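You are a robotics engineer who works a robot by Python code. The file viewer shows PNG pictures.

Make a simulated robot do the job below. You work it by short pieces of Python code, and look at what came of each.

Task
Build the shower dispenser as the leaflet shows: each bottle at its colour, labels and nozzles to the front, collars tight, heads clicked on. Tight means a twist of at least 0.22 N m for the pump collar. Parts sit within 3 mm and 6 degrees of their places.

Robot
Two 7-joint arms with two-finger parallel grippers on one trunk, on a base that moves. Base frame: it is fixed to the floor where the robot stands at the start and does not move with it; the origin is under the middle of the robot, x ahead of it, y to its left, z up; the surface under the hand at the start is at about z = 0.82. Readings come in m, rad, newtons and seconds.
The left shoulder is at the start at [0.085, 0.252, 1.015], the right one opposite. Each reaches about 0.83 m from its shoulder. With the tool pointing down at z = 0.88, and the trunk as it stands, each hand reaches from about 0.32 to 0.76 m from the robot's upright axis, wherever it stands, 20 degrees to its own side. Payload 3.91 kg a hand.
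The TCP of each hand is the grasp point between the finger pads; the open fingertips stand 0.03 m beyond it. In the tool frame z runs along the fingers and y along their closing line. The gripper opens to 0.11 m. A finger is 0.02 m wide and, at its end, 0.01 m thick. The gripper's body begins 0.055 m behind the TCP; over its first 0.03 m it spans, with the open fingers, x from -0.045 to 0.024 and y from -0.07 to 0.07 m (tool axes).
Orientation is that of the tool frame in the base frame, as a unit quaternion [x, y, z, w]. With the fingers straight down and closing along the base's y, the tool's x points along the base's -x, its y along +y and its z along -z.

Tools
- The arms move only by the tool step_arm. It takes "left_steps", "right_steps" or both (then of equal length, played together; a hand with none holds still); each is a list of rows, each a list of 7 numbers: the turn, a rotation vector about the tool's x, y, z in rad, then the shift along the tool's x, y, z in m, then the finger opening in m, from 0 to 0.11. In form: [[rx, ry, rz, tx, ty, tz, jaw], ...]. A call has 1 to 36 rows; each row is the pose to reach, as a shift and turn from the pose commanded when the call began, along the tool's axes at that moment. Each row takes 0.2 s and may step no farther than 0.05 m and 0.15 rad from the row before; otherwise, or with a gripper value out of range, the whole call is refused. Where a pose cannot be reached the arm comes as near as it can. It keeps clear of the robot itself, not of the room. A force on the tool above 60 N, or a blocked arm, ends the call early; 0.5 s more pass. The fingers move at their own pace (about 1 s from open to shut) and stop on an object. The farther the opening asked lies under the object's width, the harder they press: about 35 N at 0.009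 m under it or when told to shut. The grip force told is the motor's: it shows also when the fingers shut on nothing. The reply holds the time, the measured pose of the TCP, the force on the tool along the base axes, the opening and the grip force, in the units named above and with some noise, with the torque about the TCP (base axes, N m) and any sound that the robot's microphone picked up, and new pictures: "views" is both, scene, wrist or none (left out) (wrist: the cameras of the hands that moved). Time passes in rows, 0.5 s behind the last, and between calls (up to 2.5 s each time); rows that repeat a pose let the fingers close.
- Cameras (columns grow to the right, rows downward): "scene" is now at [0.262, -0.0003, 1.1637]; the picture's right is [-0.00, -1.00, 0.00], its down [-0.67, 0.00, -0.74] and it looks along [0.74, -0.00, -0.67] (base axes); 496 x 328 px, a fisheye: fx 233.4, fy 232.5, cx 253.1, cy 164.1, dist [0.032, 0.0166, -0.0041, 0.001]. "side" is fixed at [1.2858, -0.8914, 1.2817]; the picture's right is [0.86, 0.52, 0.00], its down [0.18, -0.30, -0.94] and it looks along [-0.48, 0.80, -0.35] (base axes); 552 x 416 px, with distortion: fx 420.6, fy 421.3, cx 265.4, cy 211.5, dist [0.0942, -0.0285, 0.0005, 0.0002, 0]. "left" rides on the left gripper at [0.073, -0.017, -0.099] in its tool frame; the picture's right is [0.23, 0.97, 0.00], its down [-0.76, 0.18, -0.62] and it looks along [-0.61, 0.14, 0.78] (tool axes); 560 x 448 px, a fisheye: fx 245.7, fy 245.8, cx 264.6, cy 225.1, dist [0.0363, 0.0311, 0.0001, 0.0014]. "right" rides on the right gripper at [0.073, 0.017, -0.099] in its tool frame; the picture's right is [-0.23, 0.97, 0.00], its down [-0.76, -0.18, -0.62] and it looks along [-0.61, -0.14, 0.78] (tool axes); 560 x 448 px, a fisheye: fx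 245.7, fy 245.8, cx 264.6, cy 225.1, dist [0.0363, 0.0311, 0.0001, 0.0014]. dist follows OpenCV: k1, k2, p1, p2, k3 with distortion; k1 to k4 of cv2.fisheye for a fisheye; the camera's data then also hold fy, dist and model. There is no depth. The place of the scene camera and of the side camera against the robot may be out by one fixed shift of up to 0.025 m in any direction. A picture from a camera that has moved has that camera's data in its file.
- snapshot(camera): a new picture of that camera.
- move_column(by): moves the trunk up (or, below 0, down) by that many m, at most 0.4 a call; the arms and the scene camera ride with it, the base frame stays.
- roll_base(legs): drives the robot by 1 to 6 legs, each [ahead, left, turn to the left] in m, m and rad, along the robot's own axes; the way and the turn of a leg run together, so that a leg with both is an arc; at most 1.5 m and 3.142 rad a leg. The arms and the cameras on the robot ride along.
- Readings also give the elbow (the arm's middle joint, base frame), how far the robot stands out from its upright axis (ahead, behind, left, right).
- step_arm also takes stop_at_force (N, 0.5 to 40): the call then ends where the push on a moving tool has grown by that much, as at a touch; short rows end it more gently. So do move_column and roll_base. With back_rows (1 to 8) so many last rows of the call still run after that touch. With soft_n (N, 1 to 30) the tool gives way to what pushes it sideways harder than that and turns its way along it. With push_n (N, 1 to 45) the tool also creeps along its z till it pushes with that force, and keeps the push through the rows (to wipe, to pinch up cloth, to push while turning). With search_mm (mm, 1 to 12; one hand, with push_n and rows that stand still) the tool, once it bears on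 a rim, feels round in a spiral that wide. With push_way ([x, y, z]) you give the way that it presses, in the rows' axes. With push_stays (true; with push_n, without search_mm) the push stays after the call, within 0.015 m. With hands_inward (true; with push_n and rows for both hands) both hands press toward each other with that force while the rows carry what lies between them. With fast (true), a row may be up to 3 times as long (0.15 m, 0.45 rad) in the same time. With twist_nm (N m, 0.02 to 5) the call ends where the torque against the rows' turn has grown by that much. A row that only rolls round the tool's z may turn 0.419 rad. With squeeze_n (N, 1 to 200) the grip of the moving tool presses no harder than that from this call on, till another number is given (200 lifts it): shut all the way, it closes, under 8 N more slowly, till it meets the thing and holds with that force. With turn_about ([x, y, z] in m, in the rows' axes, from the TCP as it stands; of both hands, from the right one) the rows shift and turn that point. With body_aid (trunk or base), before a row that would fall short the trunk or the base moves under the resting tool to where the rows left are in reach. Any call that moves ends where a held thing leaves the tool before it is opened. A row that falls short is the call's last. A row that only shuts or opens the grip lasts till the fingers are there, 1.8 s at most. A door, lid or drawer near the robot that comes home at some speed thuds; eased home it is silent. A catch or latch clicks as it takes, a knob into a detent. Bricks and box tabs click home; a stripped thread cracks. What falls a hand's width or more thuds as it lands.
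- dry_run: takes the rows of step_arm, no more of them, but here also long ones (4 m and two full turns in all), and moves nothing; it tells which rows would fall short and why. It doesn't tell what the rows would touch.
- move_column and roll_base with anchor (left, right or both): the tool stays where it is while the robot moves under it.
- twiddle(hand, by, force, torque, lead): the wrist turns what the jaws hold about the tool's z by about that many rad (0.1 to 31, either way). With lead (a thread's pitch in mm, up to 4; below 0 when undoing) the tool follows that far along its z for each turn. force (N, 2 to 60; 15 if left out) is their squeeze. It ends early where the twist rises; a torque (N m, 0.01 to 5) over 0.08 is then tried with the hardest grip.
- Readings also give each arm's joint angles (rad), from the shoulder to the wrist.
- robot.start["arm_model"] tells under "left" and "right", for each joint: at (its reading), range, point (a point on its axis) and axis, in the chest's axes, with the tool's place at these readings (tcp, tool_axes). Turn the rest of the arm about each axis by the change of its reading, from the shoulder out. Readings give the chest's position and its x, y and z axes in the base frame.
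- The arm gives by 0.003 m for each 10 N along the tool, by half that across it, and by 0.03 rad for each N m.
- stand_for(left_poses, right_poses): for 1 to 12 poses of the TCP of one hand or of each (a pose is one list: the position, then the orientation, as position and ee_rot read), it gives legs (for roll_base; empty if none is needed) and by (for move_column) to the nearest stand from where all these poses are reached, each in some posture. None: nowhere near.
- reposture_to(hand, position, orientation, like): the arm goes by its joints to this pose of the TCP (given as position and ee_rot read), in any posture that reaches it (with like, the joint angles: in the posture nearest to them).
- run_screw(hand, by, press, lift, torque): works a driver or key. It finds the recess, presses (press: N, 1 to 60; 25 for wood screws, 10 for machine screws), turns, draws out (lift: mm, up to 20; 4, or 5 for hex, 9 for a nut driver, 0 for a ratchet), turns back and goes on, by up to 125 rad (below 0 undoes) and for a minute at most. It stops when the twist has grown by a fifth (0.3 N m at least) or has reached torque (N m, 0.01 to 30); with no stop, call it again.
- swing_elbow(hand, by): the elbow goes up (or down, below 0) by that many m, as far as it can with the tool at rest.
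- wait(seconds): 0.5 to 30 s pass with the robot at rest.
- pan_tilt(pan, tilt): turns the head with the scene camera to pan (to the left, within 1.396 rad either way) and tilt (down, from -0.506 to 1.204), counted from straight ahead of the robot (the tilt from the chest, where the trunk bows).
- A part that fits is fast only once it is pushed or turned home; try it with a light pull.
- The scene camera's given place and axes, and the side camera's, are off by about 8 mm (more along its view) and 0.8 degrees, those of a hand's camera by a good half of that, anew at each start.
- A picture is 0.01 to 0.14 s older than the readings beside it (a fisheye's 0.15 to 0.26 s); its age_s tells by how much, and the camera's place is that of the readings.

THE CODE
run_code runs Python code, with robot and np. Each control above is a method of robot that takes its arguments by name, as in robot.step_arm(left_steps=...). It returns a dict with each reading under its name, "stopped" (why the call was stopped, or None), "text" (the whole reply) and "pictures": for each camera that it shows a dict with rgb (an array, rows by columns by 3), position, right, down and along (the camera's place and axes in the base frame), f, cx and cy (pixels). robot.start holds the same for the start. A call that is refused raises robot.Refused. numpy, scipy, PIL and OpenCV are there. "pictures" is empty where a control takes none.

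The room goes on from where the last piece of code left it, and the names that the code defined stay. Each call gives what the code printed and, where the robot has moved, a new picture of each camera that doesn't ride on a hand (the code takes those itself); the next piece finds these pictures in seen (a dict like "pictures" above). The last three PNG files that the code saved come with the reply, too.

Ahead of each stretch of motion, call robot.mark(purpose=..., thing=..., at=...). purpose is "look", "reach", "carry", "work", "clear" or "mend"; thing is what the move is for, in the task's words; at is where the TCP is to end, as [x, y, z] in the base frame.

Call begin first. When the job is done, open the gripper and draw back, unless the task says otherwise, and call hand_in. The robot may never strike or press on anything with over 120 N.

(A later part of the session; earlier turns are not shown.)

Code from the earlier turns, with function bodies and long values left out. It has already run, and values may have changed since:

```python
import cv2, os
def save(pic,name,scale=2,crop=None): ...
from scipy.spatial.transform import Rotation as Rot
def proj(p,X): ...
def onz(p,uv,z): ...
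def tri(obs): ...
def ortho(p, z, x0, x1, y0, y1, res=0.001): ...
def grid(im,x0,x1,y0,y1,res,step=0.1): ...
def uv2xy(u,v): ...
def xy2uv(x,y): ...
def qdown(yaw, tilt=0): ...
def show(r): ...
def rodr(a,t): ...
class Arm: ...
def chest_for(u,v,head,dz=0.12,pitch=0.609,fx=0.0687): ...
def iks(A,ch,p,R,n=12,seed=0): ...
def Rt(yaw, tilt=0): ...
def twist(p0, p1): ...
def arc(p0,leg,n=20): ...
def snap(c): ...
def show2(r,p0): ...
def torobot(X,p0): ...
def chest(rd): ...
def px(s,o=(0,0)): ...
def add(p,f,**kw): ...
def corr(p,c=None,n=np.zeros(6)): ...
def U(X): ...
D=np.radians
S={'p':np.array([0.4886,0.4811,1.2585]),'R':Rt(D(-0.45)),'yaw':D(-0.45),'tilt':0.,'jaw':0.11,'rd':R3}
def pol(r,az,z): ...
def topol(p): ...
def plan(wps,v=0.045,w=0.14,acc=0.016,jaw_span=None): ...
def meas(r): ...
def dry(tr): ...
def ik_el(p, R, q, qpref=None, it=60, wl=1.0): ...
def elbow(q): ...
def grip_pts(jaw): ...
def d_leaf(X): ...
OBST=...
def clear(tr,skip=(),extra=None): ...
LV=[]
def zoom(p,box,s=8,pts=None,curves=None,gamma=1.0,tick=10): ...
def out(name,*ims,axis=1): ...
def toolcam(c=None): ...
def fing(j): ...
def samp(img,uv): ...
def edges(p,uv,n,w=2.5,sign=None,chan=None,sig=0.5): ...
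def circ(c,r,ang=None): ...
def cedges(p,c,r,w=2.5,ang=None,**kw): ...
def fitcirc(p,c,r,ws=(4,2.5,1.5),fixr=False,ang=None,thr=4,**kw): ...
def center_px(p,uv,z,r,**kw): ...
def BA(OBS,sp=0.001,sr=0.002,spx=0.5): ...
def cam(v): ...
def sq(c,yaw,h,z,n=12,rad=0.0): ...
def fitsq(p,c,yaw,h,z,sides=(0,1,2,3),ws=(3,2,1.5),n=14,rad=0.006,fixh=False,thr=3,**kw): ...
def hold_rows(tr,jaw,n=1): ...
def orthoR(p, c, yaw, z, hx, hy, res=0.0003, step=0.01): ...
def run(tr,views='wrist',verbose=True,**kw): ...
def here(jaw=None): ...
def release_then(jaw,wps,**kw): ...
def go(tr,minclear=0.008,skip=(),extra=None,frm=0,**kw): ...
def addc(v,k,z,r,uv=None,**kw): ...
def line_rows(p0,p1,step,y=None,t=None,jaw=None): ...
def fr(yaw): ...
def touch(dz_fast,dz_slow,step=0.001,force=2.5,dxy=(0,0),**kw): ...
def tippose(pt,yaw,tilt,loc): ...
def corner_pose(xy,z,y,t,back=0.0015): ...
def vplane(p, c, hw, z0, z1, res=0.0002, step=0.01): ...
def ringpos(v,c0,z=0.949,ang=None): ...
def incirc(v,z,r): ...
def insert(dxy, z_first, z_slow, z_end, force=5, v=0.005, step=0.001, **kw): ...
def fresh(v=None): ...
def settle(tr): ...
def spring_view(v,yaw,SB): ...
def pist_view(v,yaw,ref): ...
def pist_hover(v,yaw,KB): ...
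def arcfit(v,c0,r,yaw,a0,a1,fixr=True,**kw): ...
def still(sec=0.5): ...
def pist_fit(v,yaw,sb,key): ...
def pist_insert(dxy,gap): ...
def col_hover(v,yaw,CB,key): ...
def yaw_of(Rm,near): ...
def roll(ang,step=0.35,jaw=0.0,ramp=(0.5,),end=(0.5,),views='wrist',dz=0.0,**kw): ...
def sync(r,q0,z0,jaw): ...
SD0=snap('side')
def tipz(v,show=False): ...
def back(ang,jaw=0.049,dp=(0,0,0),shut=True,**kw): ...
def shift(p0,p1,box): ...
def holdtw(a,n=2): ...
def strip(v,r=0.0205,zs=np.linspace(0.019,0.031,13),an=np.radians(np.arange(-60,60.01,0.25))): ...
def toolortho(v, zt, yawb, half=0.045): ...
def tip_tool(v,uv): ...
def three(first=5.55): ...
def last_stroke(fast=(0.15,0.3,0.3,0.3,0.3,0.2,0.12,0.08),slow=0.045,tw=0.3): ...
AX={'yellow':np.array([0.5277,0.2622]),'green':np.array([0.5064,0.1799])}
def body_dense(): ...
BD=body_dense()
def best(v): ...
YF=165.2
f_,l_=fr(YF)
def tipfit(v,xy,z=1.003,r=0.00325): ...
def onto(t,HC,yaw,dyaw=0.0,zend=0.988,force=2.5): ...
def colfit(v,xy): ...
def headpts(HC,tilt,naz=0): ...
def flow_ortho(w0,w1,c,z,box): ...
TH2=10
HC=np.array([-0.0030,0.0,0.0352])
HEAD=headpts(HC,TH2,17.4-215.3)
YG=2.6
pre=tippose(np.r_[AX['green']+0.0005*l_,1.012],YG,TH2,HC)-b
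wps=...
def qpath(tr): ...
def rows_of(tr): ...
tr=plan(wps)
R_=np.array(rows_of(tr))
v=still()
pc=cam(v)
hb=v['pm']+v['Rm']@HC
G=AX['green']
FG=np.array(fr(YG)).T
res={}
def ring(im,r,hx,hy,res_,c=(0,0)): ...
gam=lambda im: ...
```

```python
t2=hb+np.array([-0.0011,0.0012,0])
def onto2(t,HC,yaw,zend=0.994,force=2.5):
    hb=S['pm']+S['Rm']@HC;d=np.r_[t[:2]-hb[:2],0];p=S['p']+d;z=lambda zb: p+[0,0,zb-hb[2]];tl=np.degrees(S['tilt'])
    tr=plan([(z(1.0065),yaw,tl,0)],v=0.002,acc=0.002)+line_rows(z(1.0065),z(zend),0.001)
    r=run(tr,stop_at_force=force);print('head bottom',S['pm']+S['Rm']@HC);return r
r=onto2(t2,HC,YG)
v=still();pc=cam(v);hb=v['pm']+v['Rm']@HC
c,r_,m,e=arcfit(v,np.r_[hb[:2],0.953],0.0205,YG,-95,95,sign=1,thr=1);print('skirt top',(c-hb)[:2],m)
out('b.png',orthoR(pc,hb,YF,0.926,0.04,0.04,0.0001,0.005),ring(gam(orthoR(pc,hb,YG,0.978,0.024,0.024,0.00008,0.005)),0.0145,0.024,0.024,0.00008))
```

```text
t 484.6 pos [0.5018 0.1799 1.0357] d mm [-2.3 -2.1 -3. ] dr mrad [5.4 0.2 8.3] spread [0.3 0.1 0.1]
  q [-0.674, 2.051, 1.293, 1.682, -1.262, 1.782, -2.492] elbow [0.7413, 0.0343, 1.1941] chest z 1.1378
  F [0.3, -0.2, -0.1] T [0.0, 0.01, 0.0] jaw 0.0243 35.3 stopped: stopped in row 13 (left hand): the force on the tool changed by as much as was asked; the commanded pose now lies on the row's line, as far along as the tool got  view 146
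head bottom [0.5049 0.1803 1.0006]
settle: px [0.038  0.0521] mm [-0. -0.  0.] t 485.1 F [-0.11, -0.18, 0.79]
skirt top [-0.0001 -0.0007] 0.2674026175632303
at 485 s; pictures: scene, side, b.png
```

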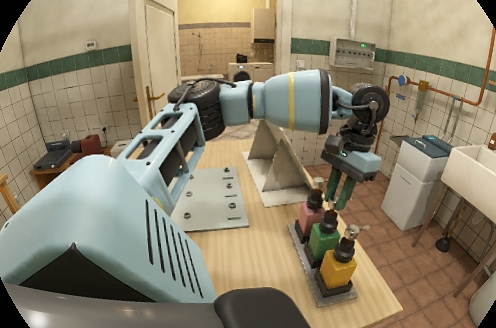

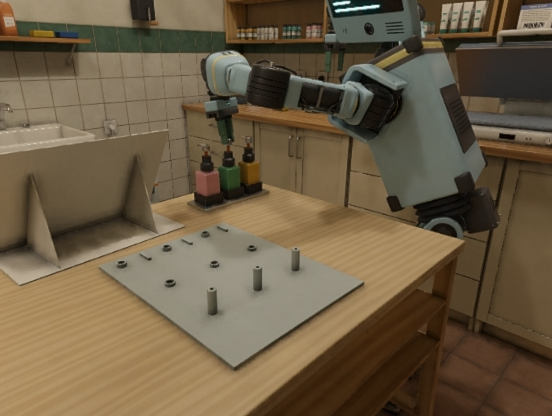

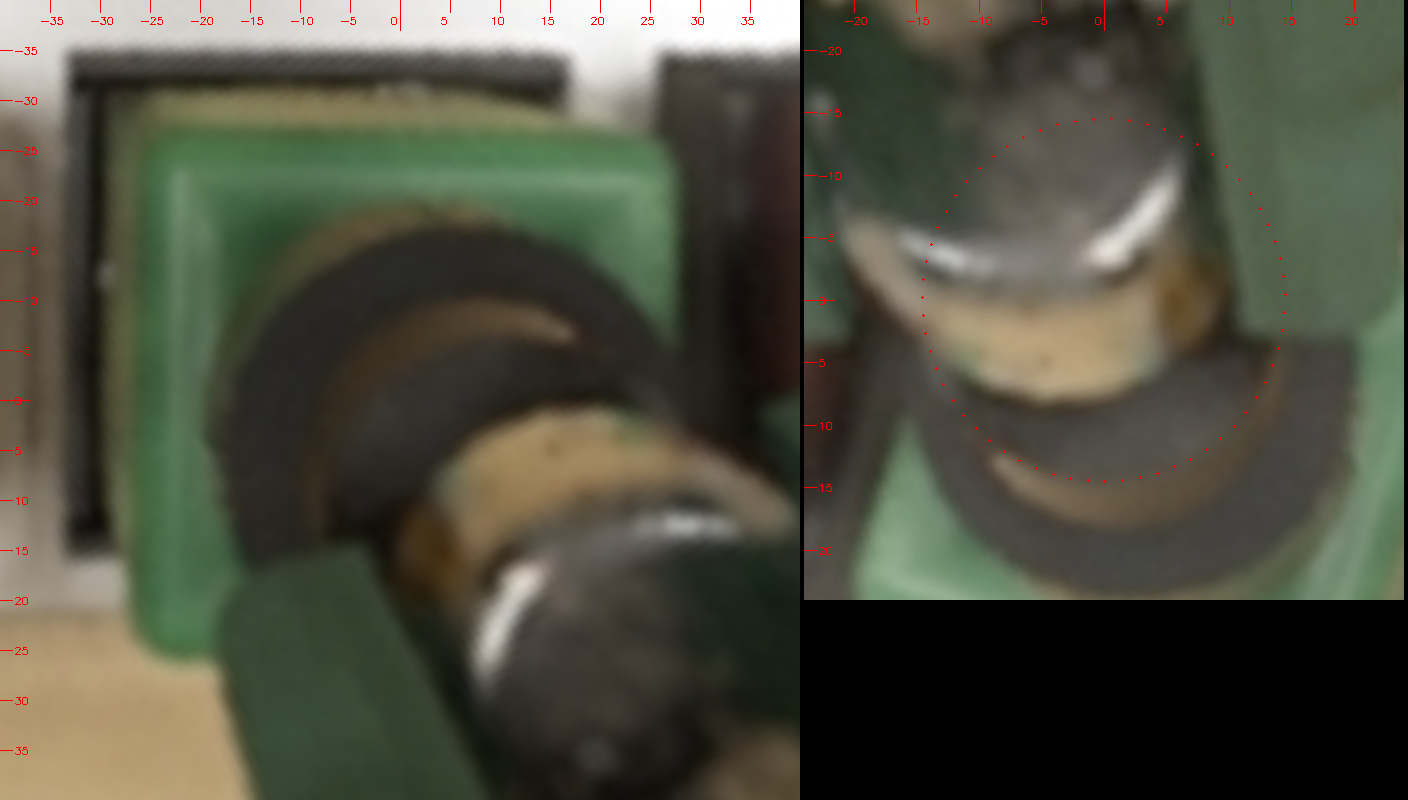

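```python
robot.mark(purpose='work',thing='pump head',at=[float(x) for x in S['pm']-[0,0.001,0.007]])
g=S['p']+np.r_[0.0001,-0.0009,0]
tr=line_rows(S['p'],g,0.001)+line_rows(g,g-[0,0,0.028],0.00125)
r=run(tr,stop_at_force=25)
print('head bottom',S['pm']+S['Rm']@HC,'heard',r.get('heard'))
v=LV[-1];sd2=snap('side')
out('a.png',zoom(v,(220,110,330,260),5,gamma=0.8),zoom(sd2,(208,125,246,173),14))
```

```text
t 489.5 pos [0.5014 0.1793 1.0285] d mm [-2.7 -1.7 11.2] dr mrad [ 5.6 10.9  6.7] spread [0.4 0.6 0.6]
  q [-0.674, 2.044, 1.272, 1.691, -1.271, 1.754, -2.498] elbow [0.7424, 0.034, 1.1933] chest z 1.1378
  F [0.8, -0.9, 3.6] T [0.01, -0.04, -0.01] jaw 0.0243 34.4 stopped: stopped in row 19 (left hand): the force on the tool changed by as much as was asked; the commanded pose now lies on the row's line, as far along as the tool got {'heard': 'snap'} view 148
head bottom [0.5042 0.1797 0.9933] heard snap
at 490 s; pictures: scene, side, a.png
```

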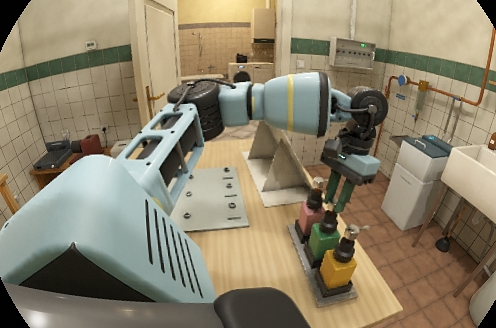

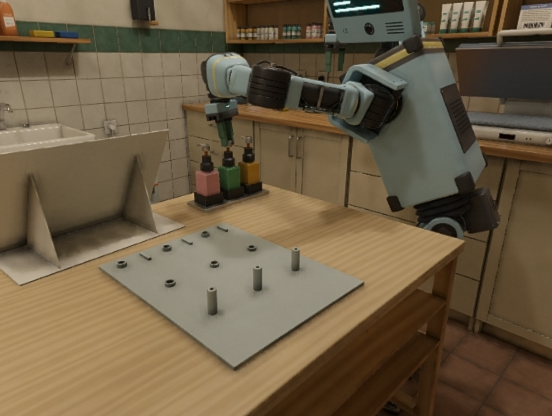

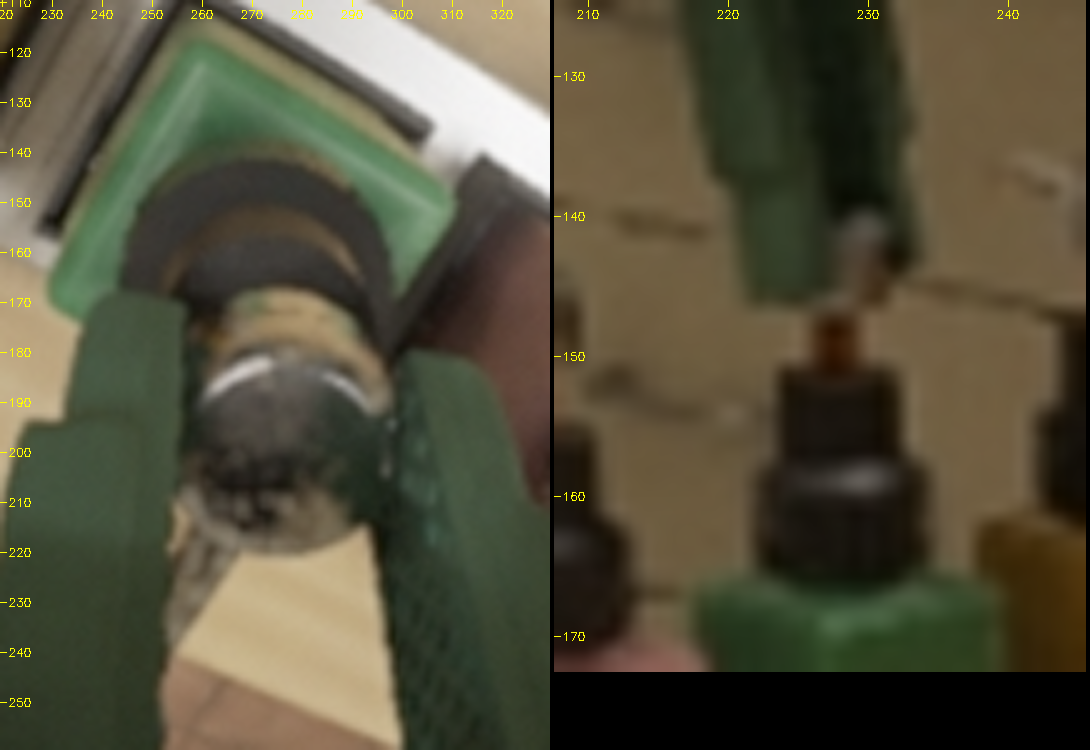

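```python
tr=plan([(S['p']+[0,0,0.0105],YG,TH2,0)],v=0.002,acc=0.002)
r=run(tr,stop_at_force=8);print('head bottom',S['pm']+S['Rm']@HC)
sd3=snap('side');print('bottle in side view',shift(sd2,sd3,(220,155,237,185)))
out('a.png',zoom(sd2,(212,132,244,197),11),zoom(sd3,(212,132,244,197),11))
```

```text
t 491.1 pos [0.5018 0.1781 1.0375] d mm [ -2.3  -2.9 -11.1] dr mrad [3.2 3.  7.2] spread [0.3 1.2 0.7]
  q [-0.656, 2.051, 1.272, 1.681, -1.258, 1.777, -2.499] elbow [0.7414, 0.0327, 1.1969] chest z 1.1378
  F [0.9, 0.7, -0.5] T [0.06, 0.0, -0.02] jaw 0.0243 34.9 stopped: None  view 149
head bottom [0.5049 0.1784 1.0023]
bottle in side view [-0.18 -0.9 ]
at 491 s; pictures: scene, side, a.png
```

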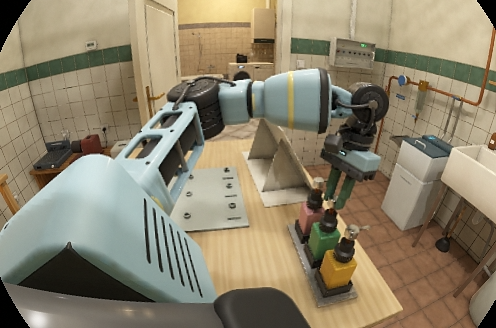

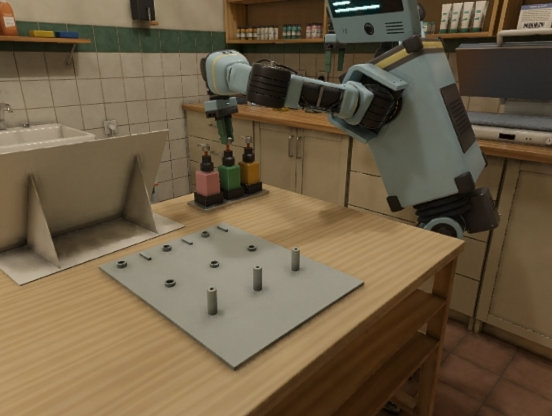

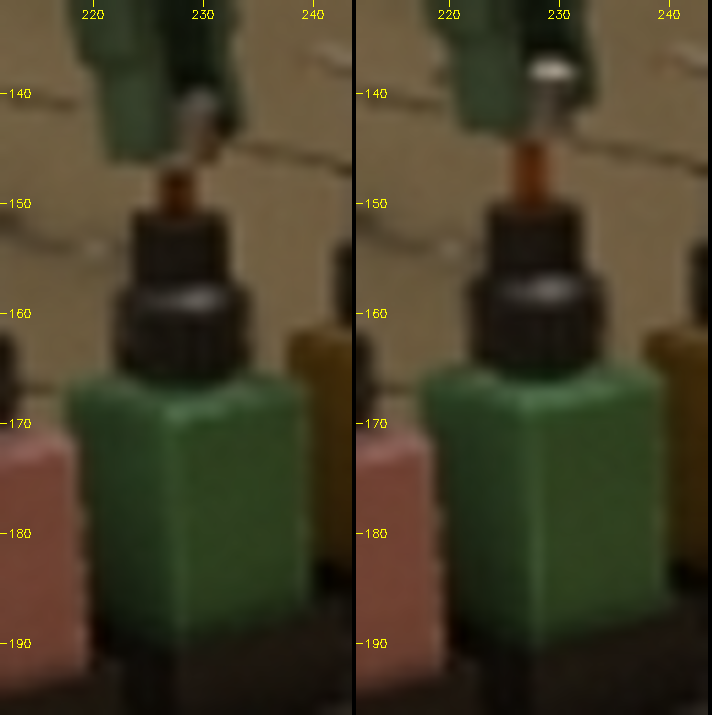

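```python
tr=plan([(S['p']-[0,0,0.0068],YG,TH2,0)],v=0.002,acc=0.002)
r=run(tr,stop_at_force=5);print('head bottom',S['pm']+S['Rm']@HC)
sd5=snap('side');print('bottle vs before the pull',shift(sd2,sd5,(220,155,237,185)))
OBST['Hg']=(AX['green'],0.013,1.014);OBST['Ng']=(AX['green']+0.03*f_,0.005,1.012)
p0=S['p'].copy();axg=S['R'][:,2]
end=p0+[0.04,-0.005,0.125]
tr=release_then(0.048,[(p0-0.03*axg,YG,TH2,0.048),(p0+[0.008,-0.001,0.075],YG,6,0.055),(end,YG,0,0.07)],v=0.03,acc=0.012)
robot.mark(purpose='clear',thing='pump head',at=[float(x) for x in end+S['bias']])
r=go(tr,minclear=0.004,extra=BD)
v=still();pc=cam(v);VF=v
save(v,'a.png',2.5)
out('b.png',orthoR(pc,np.r_[AX['green']+0.012*f_,0],YF,1.007,0.05,0.13,0.00015,0.01))
out('c.png',zoom(snap('side'),(182,128,275,215),10),zoom(snap('scene'),(280,165,385,312),6))
```

```text
t 492.3 pos [0.5021 0.179  1.0312] d mm [ -2.   -2.  -10.6] dr mrad [3.5 2.1 5.8] spread [0.2 0.2 0.4]
  q [-0.663, 2.049, 1.265, 1.688, -1.264, 1.763, -2.498] elbow [0.7421, 0.0329, 1.1949] chest z 1.1379
  F [1.1, 0.0, 0.6] T [0.01, 0.01, 0.02] jaw 0.0243 34.7 stopped: None  view 150
head bottom [0.5051 0.1793 0.9961]
bottle vs before the pull [0.11 0.07]
9 rows; every row is in reach {'Hg': (0.011, 0), 'Pg': (0.019, 0), 'Ng': (0.021, 1), 'Cg': (0.033, 0), 'Hy': (0.035, 0)}
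t 494.7 pos [0.5423 0.1726 1.1561] d mm [ -1.9  -3.4 -10.7] dr mrad [1.2 6.8 7. ] spread [0.4 0.6 0.4]
  q [-0.288, 1.984, 1.237, 1.782, -1.178, 1.895, -2.443] elbow [0.7883, 0.022, 1.235] chest z 1.1368
  F [-0.7, -0.5, 0.5] T [0.01, 0.0, 0.0] jaw 0.069 0.0 stopped: None  view 151
settle: px [-0.6854 -1.1431] mm [-0.4  0.  -0.2] t 495.2 F [0.32, -0.06, 0.11]
at 495 s; pictures: scene, side, a.png, b.png, c.png
```

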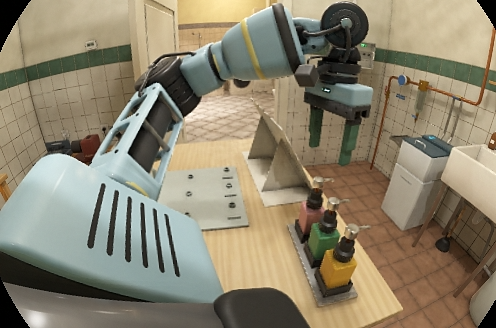

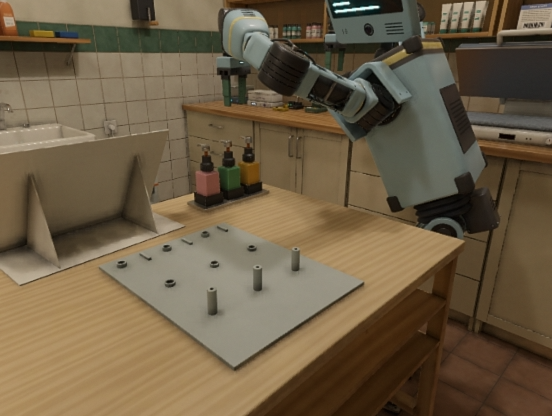

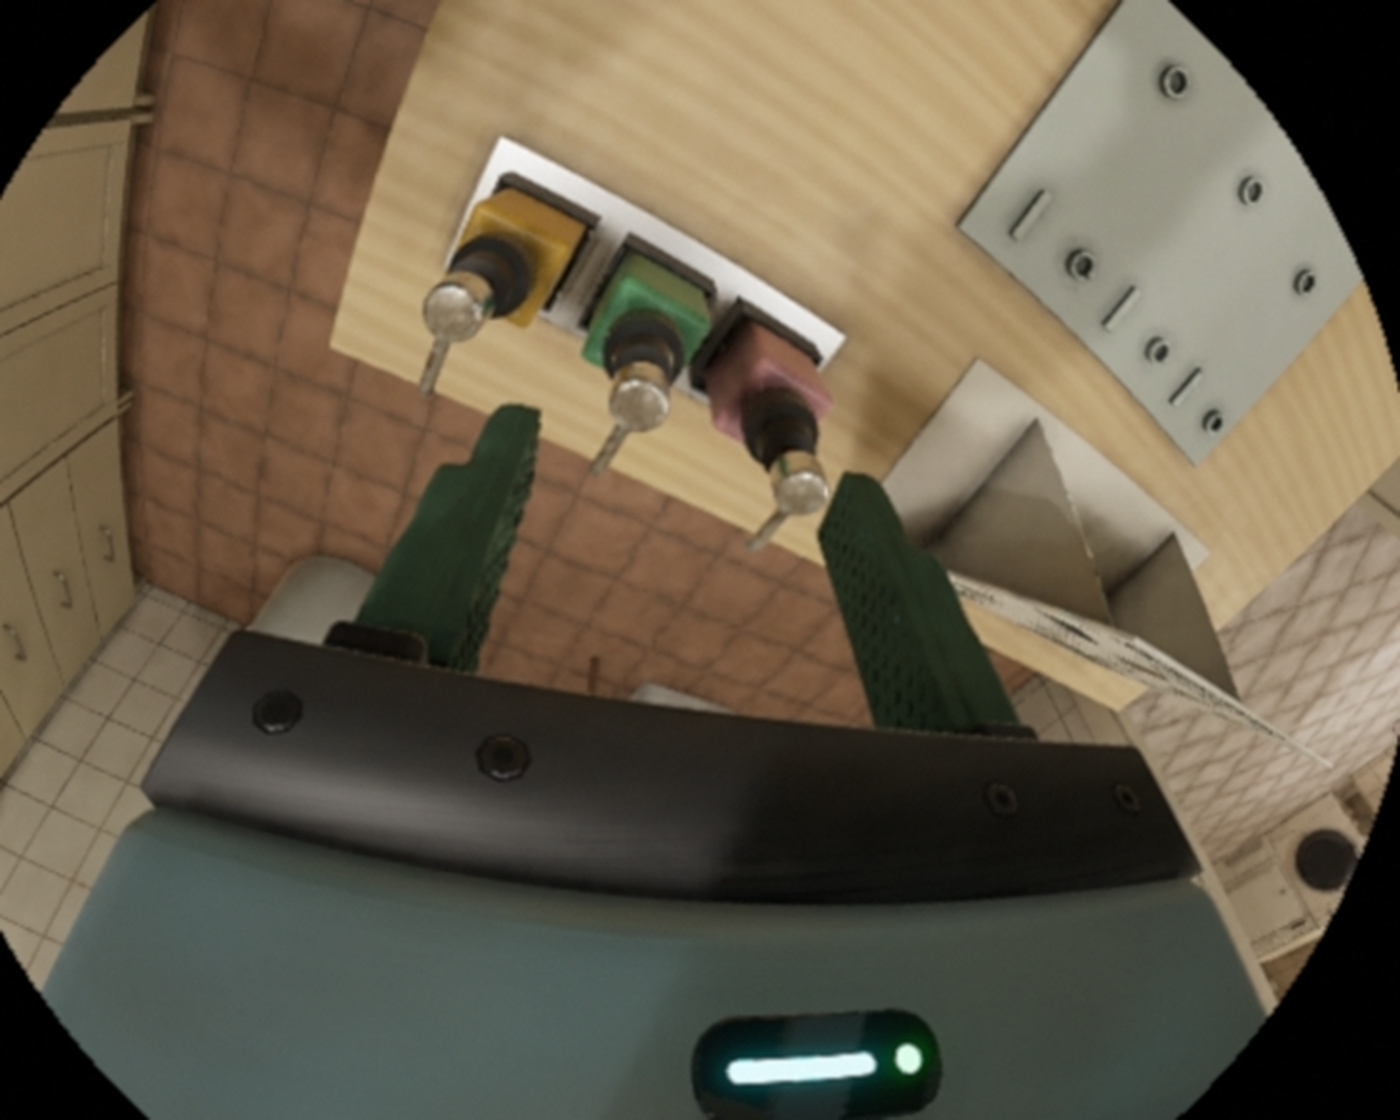

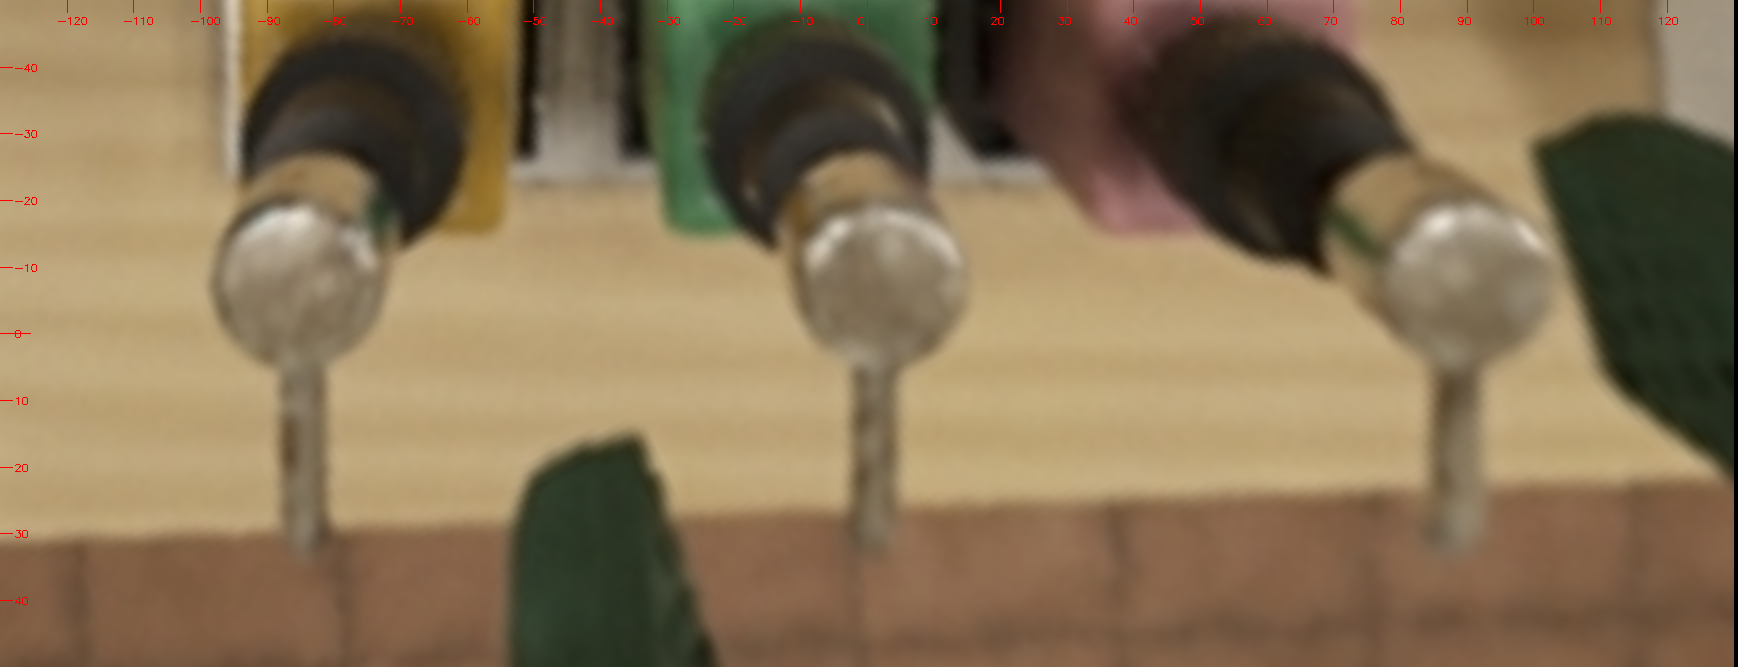

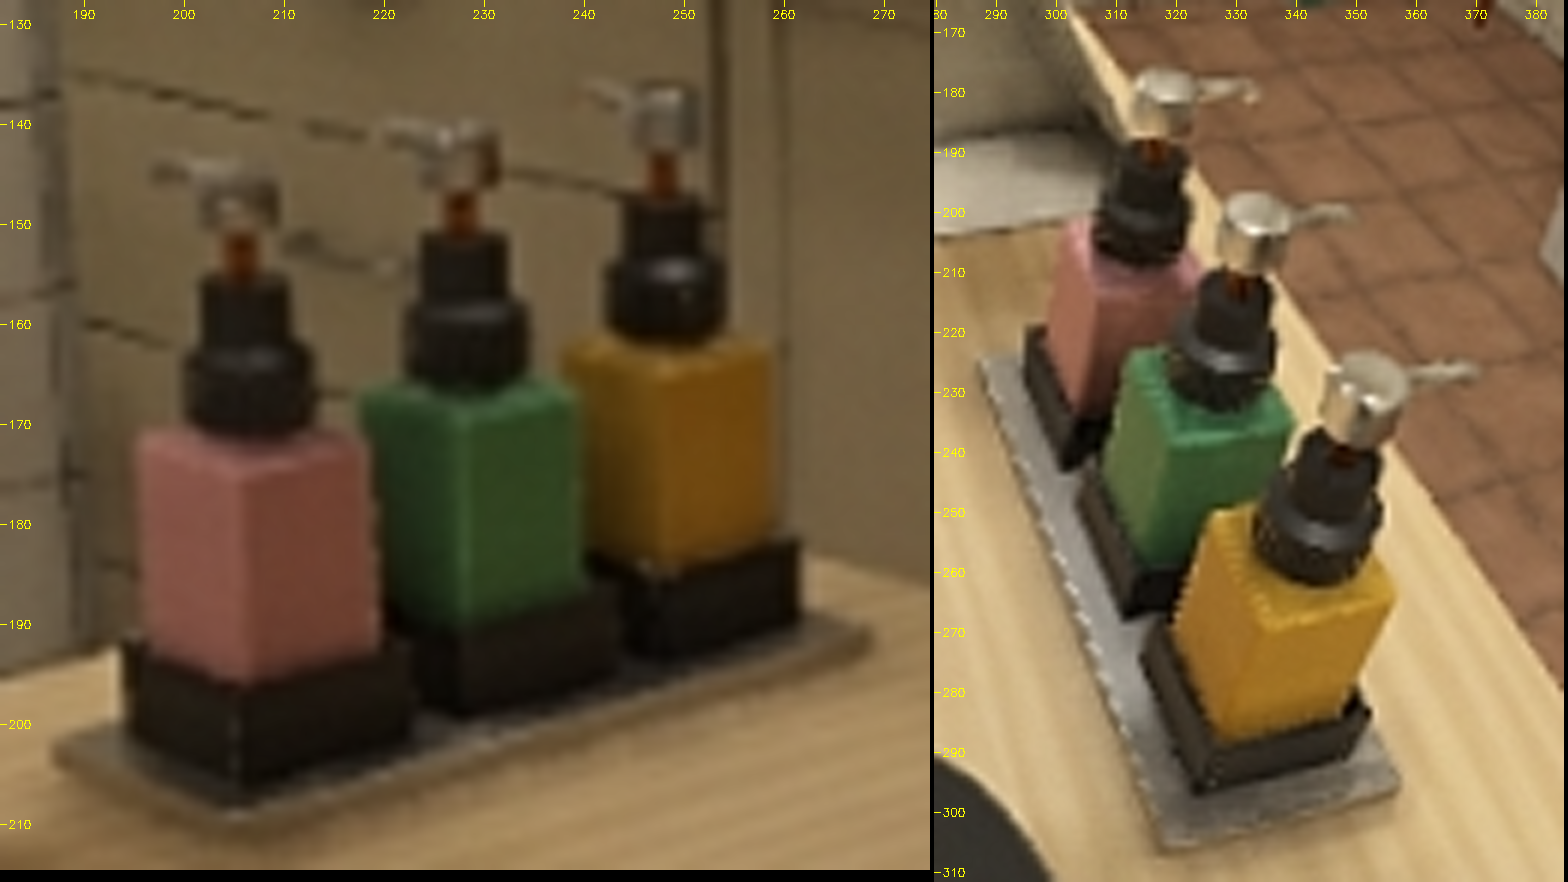

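```python
SDF=snap('side')
for k,bx in (('pink',(194,168,220,196)),('green',(220,164,238,190)),('yellow',(240,160,260,184)),('holder',(185,195,272,214))): print(k,shift(SD0,SDF,bx))
S0=robot.start['pictures']['side']
print('since the start: leaflet',shift(S0,SDF,(5,125,175,285)),'tray',shift(S0,SDF,(200,345,260,375)),'holder plate',shift(S0,SDF,(185,198,225,214)))
out('a.png',orthoR(cam(VF),np.r_[AX['green'],0],YF,0.926,0.05,0.13,0.00015,0.01))
out('b.png',zoom(S0,(0,100,470,400),2),zoom(SDF,(0,100,470,400),2))
```

```text
pink [-0.92 -5.17]
green [ 0.24 -9.48]
yellow [-0.09  0.17]
holder [-0.31  0.24]
since the start: leaflet [6.27 0.01] tray [  -3.08 -141.21] holder plate [-0.23  0.75]
at 495 s; pictures: a.png, b.png
```

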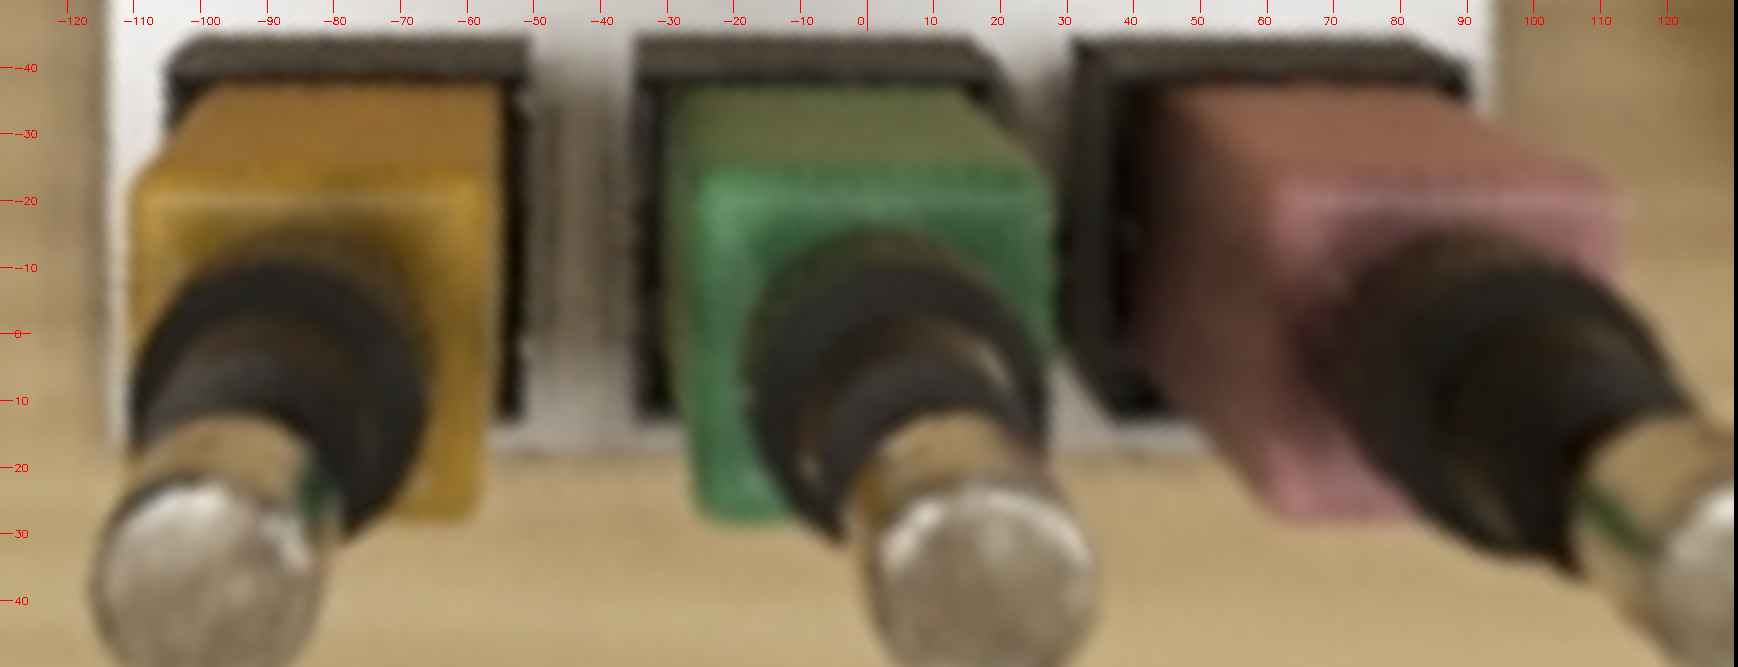

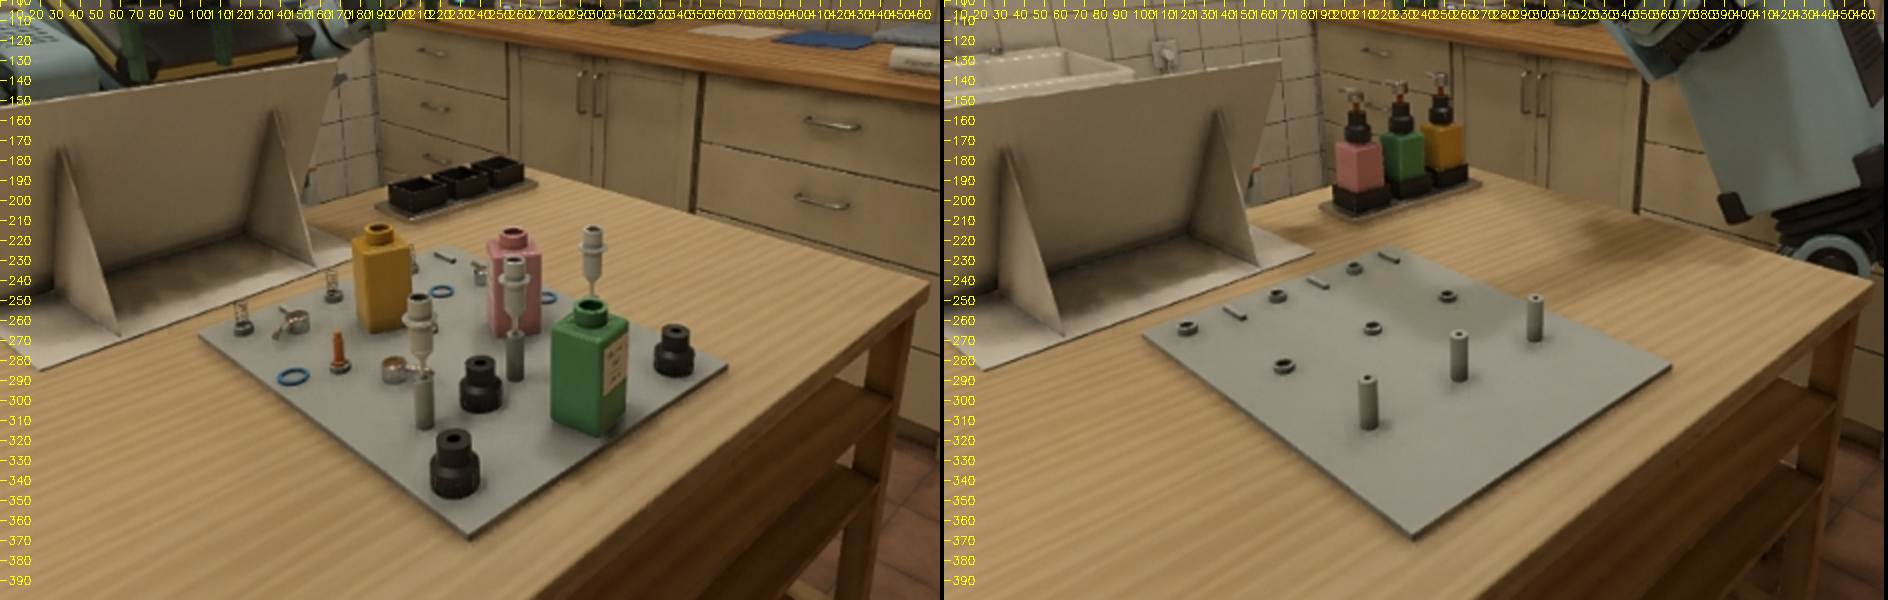

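```python
def tm(p0,p1,box,m=4,s=8):
    x0,y0,x1,y1=box;g=lambda p,b:cv2.resize(p['rgb'][b[1]:b[3],b[0]:b[2]],None,fx=s,fy=s,interpolation=cv2.INTER_CUBIC)
    M=cv2.matchTemplate(g(p1,(x0-m,y0-m,x1+m,y1+m)),g(p0,box),cv2.TM_CCOEFF_NORMED);i,j=np.unravel_index(M.argmax(),M.shape);return j/s-m,i/s-m,round(float(M.max()),2)
for k,bx in (('pink',(192,167,200,180)),('green',(215,163,221,170)),('yellow',(254,158,262,170))): print(k,'shoulder',tm(SD0,SDF,bx))
for k,bx in (('leaflet',(128,150,150,185)),('leaflet foot',(8,275,40,292)),('tray near corner',(222,358,250,376)),('tray left corner',(94,262,110,276)),('holder',(183,198,215,214))): print(k,tm(S0,SDF,bx))
```

```text
pink shoulder (np.float64(-0.25), np.float64(0.375), 0.98)
green shoulder (np.float64(0.125), np.float64(-0.125), 0.96)
yellow shoulder (np.float64(-0.125), np.float64(0.5), 0.92)
leaflet (np.float64(0.0), np.float64(0.0), 0.99)
leaflet foot (np.float64(0.0), np.float64(0.0), 1.0)
tray near corner (np.float64(0.0), np.float64(0.0), 1.0)
tray left corner (np.float64(0.0), np.float64(0.0), 1.0)
holder (np.float64(0.25), np.float64(0.5), 0.91)
at 495 s; pictures: none, as the robot has not moved
```

Request:
hand_in()

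```text
Handed in.
```

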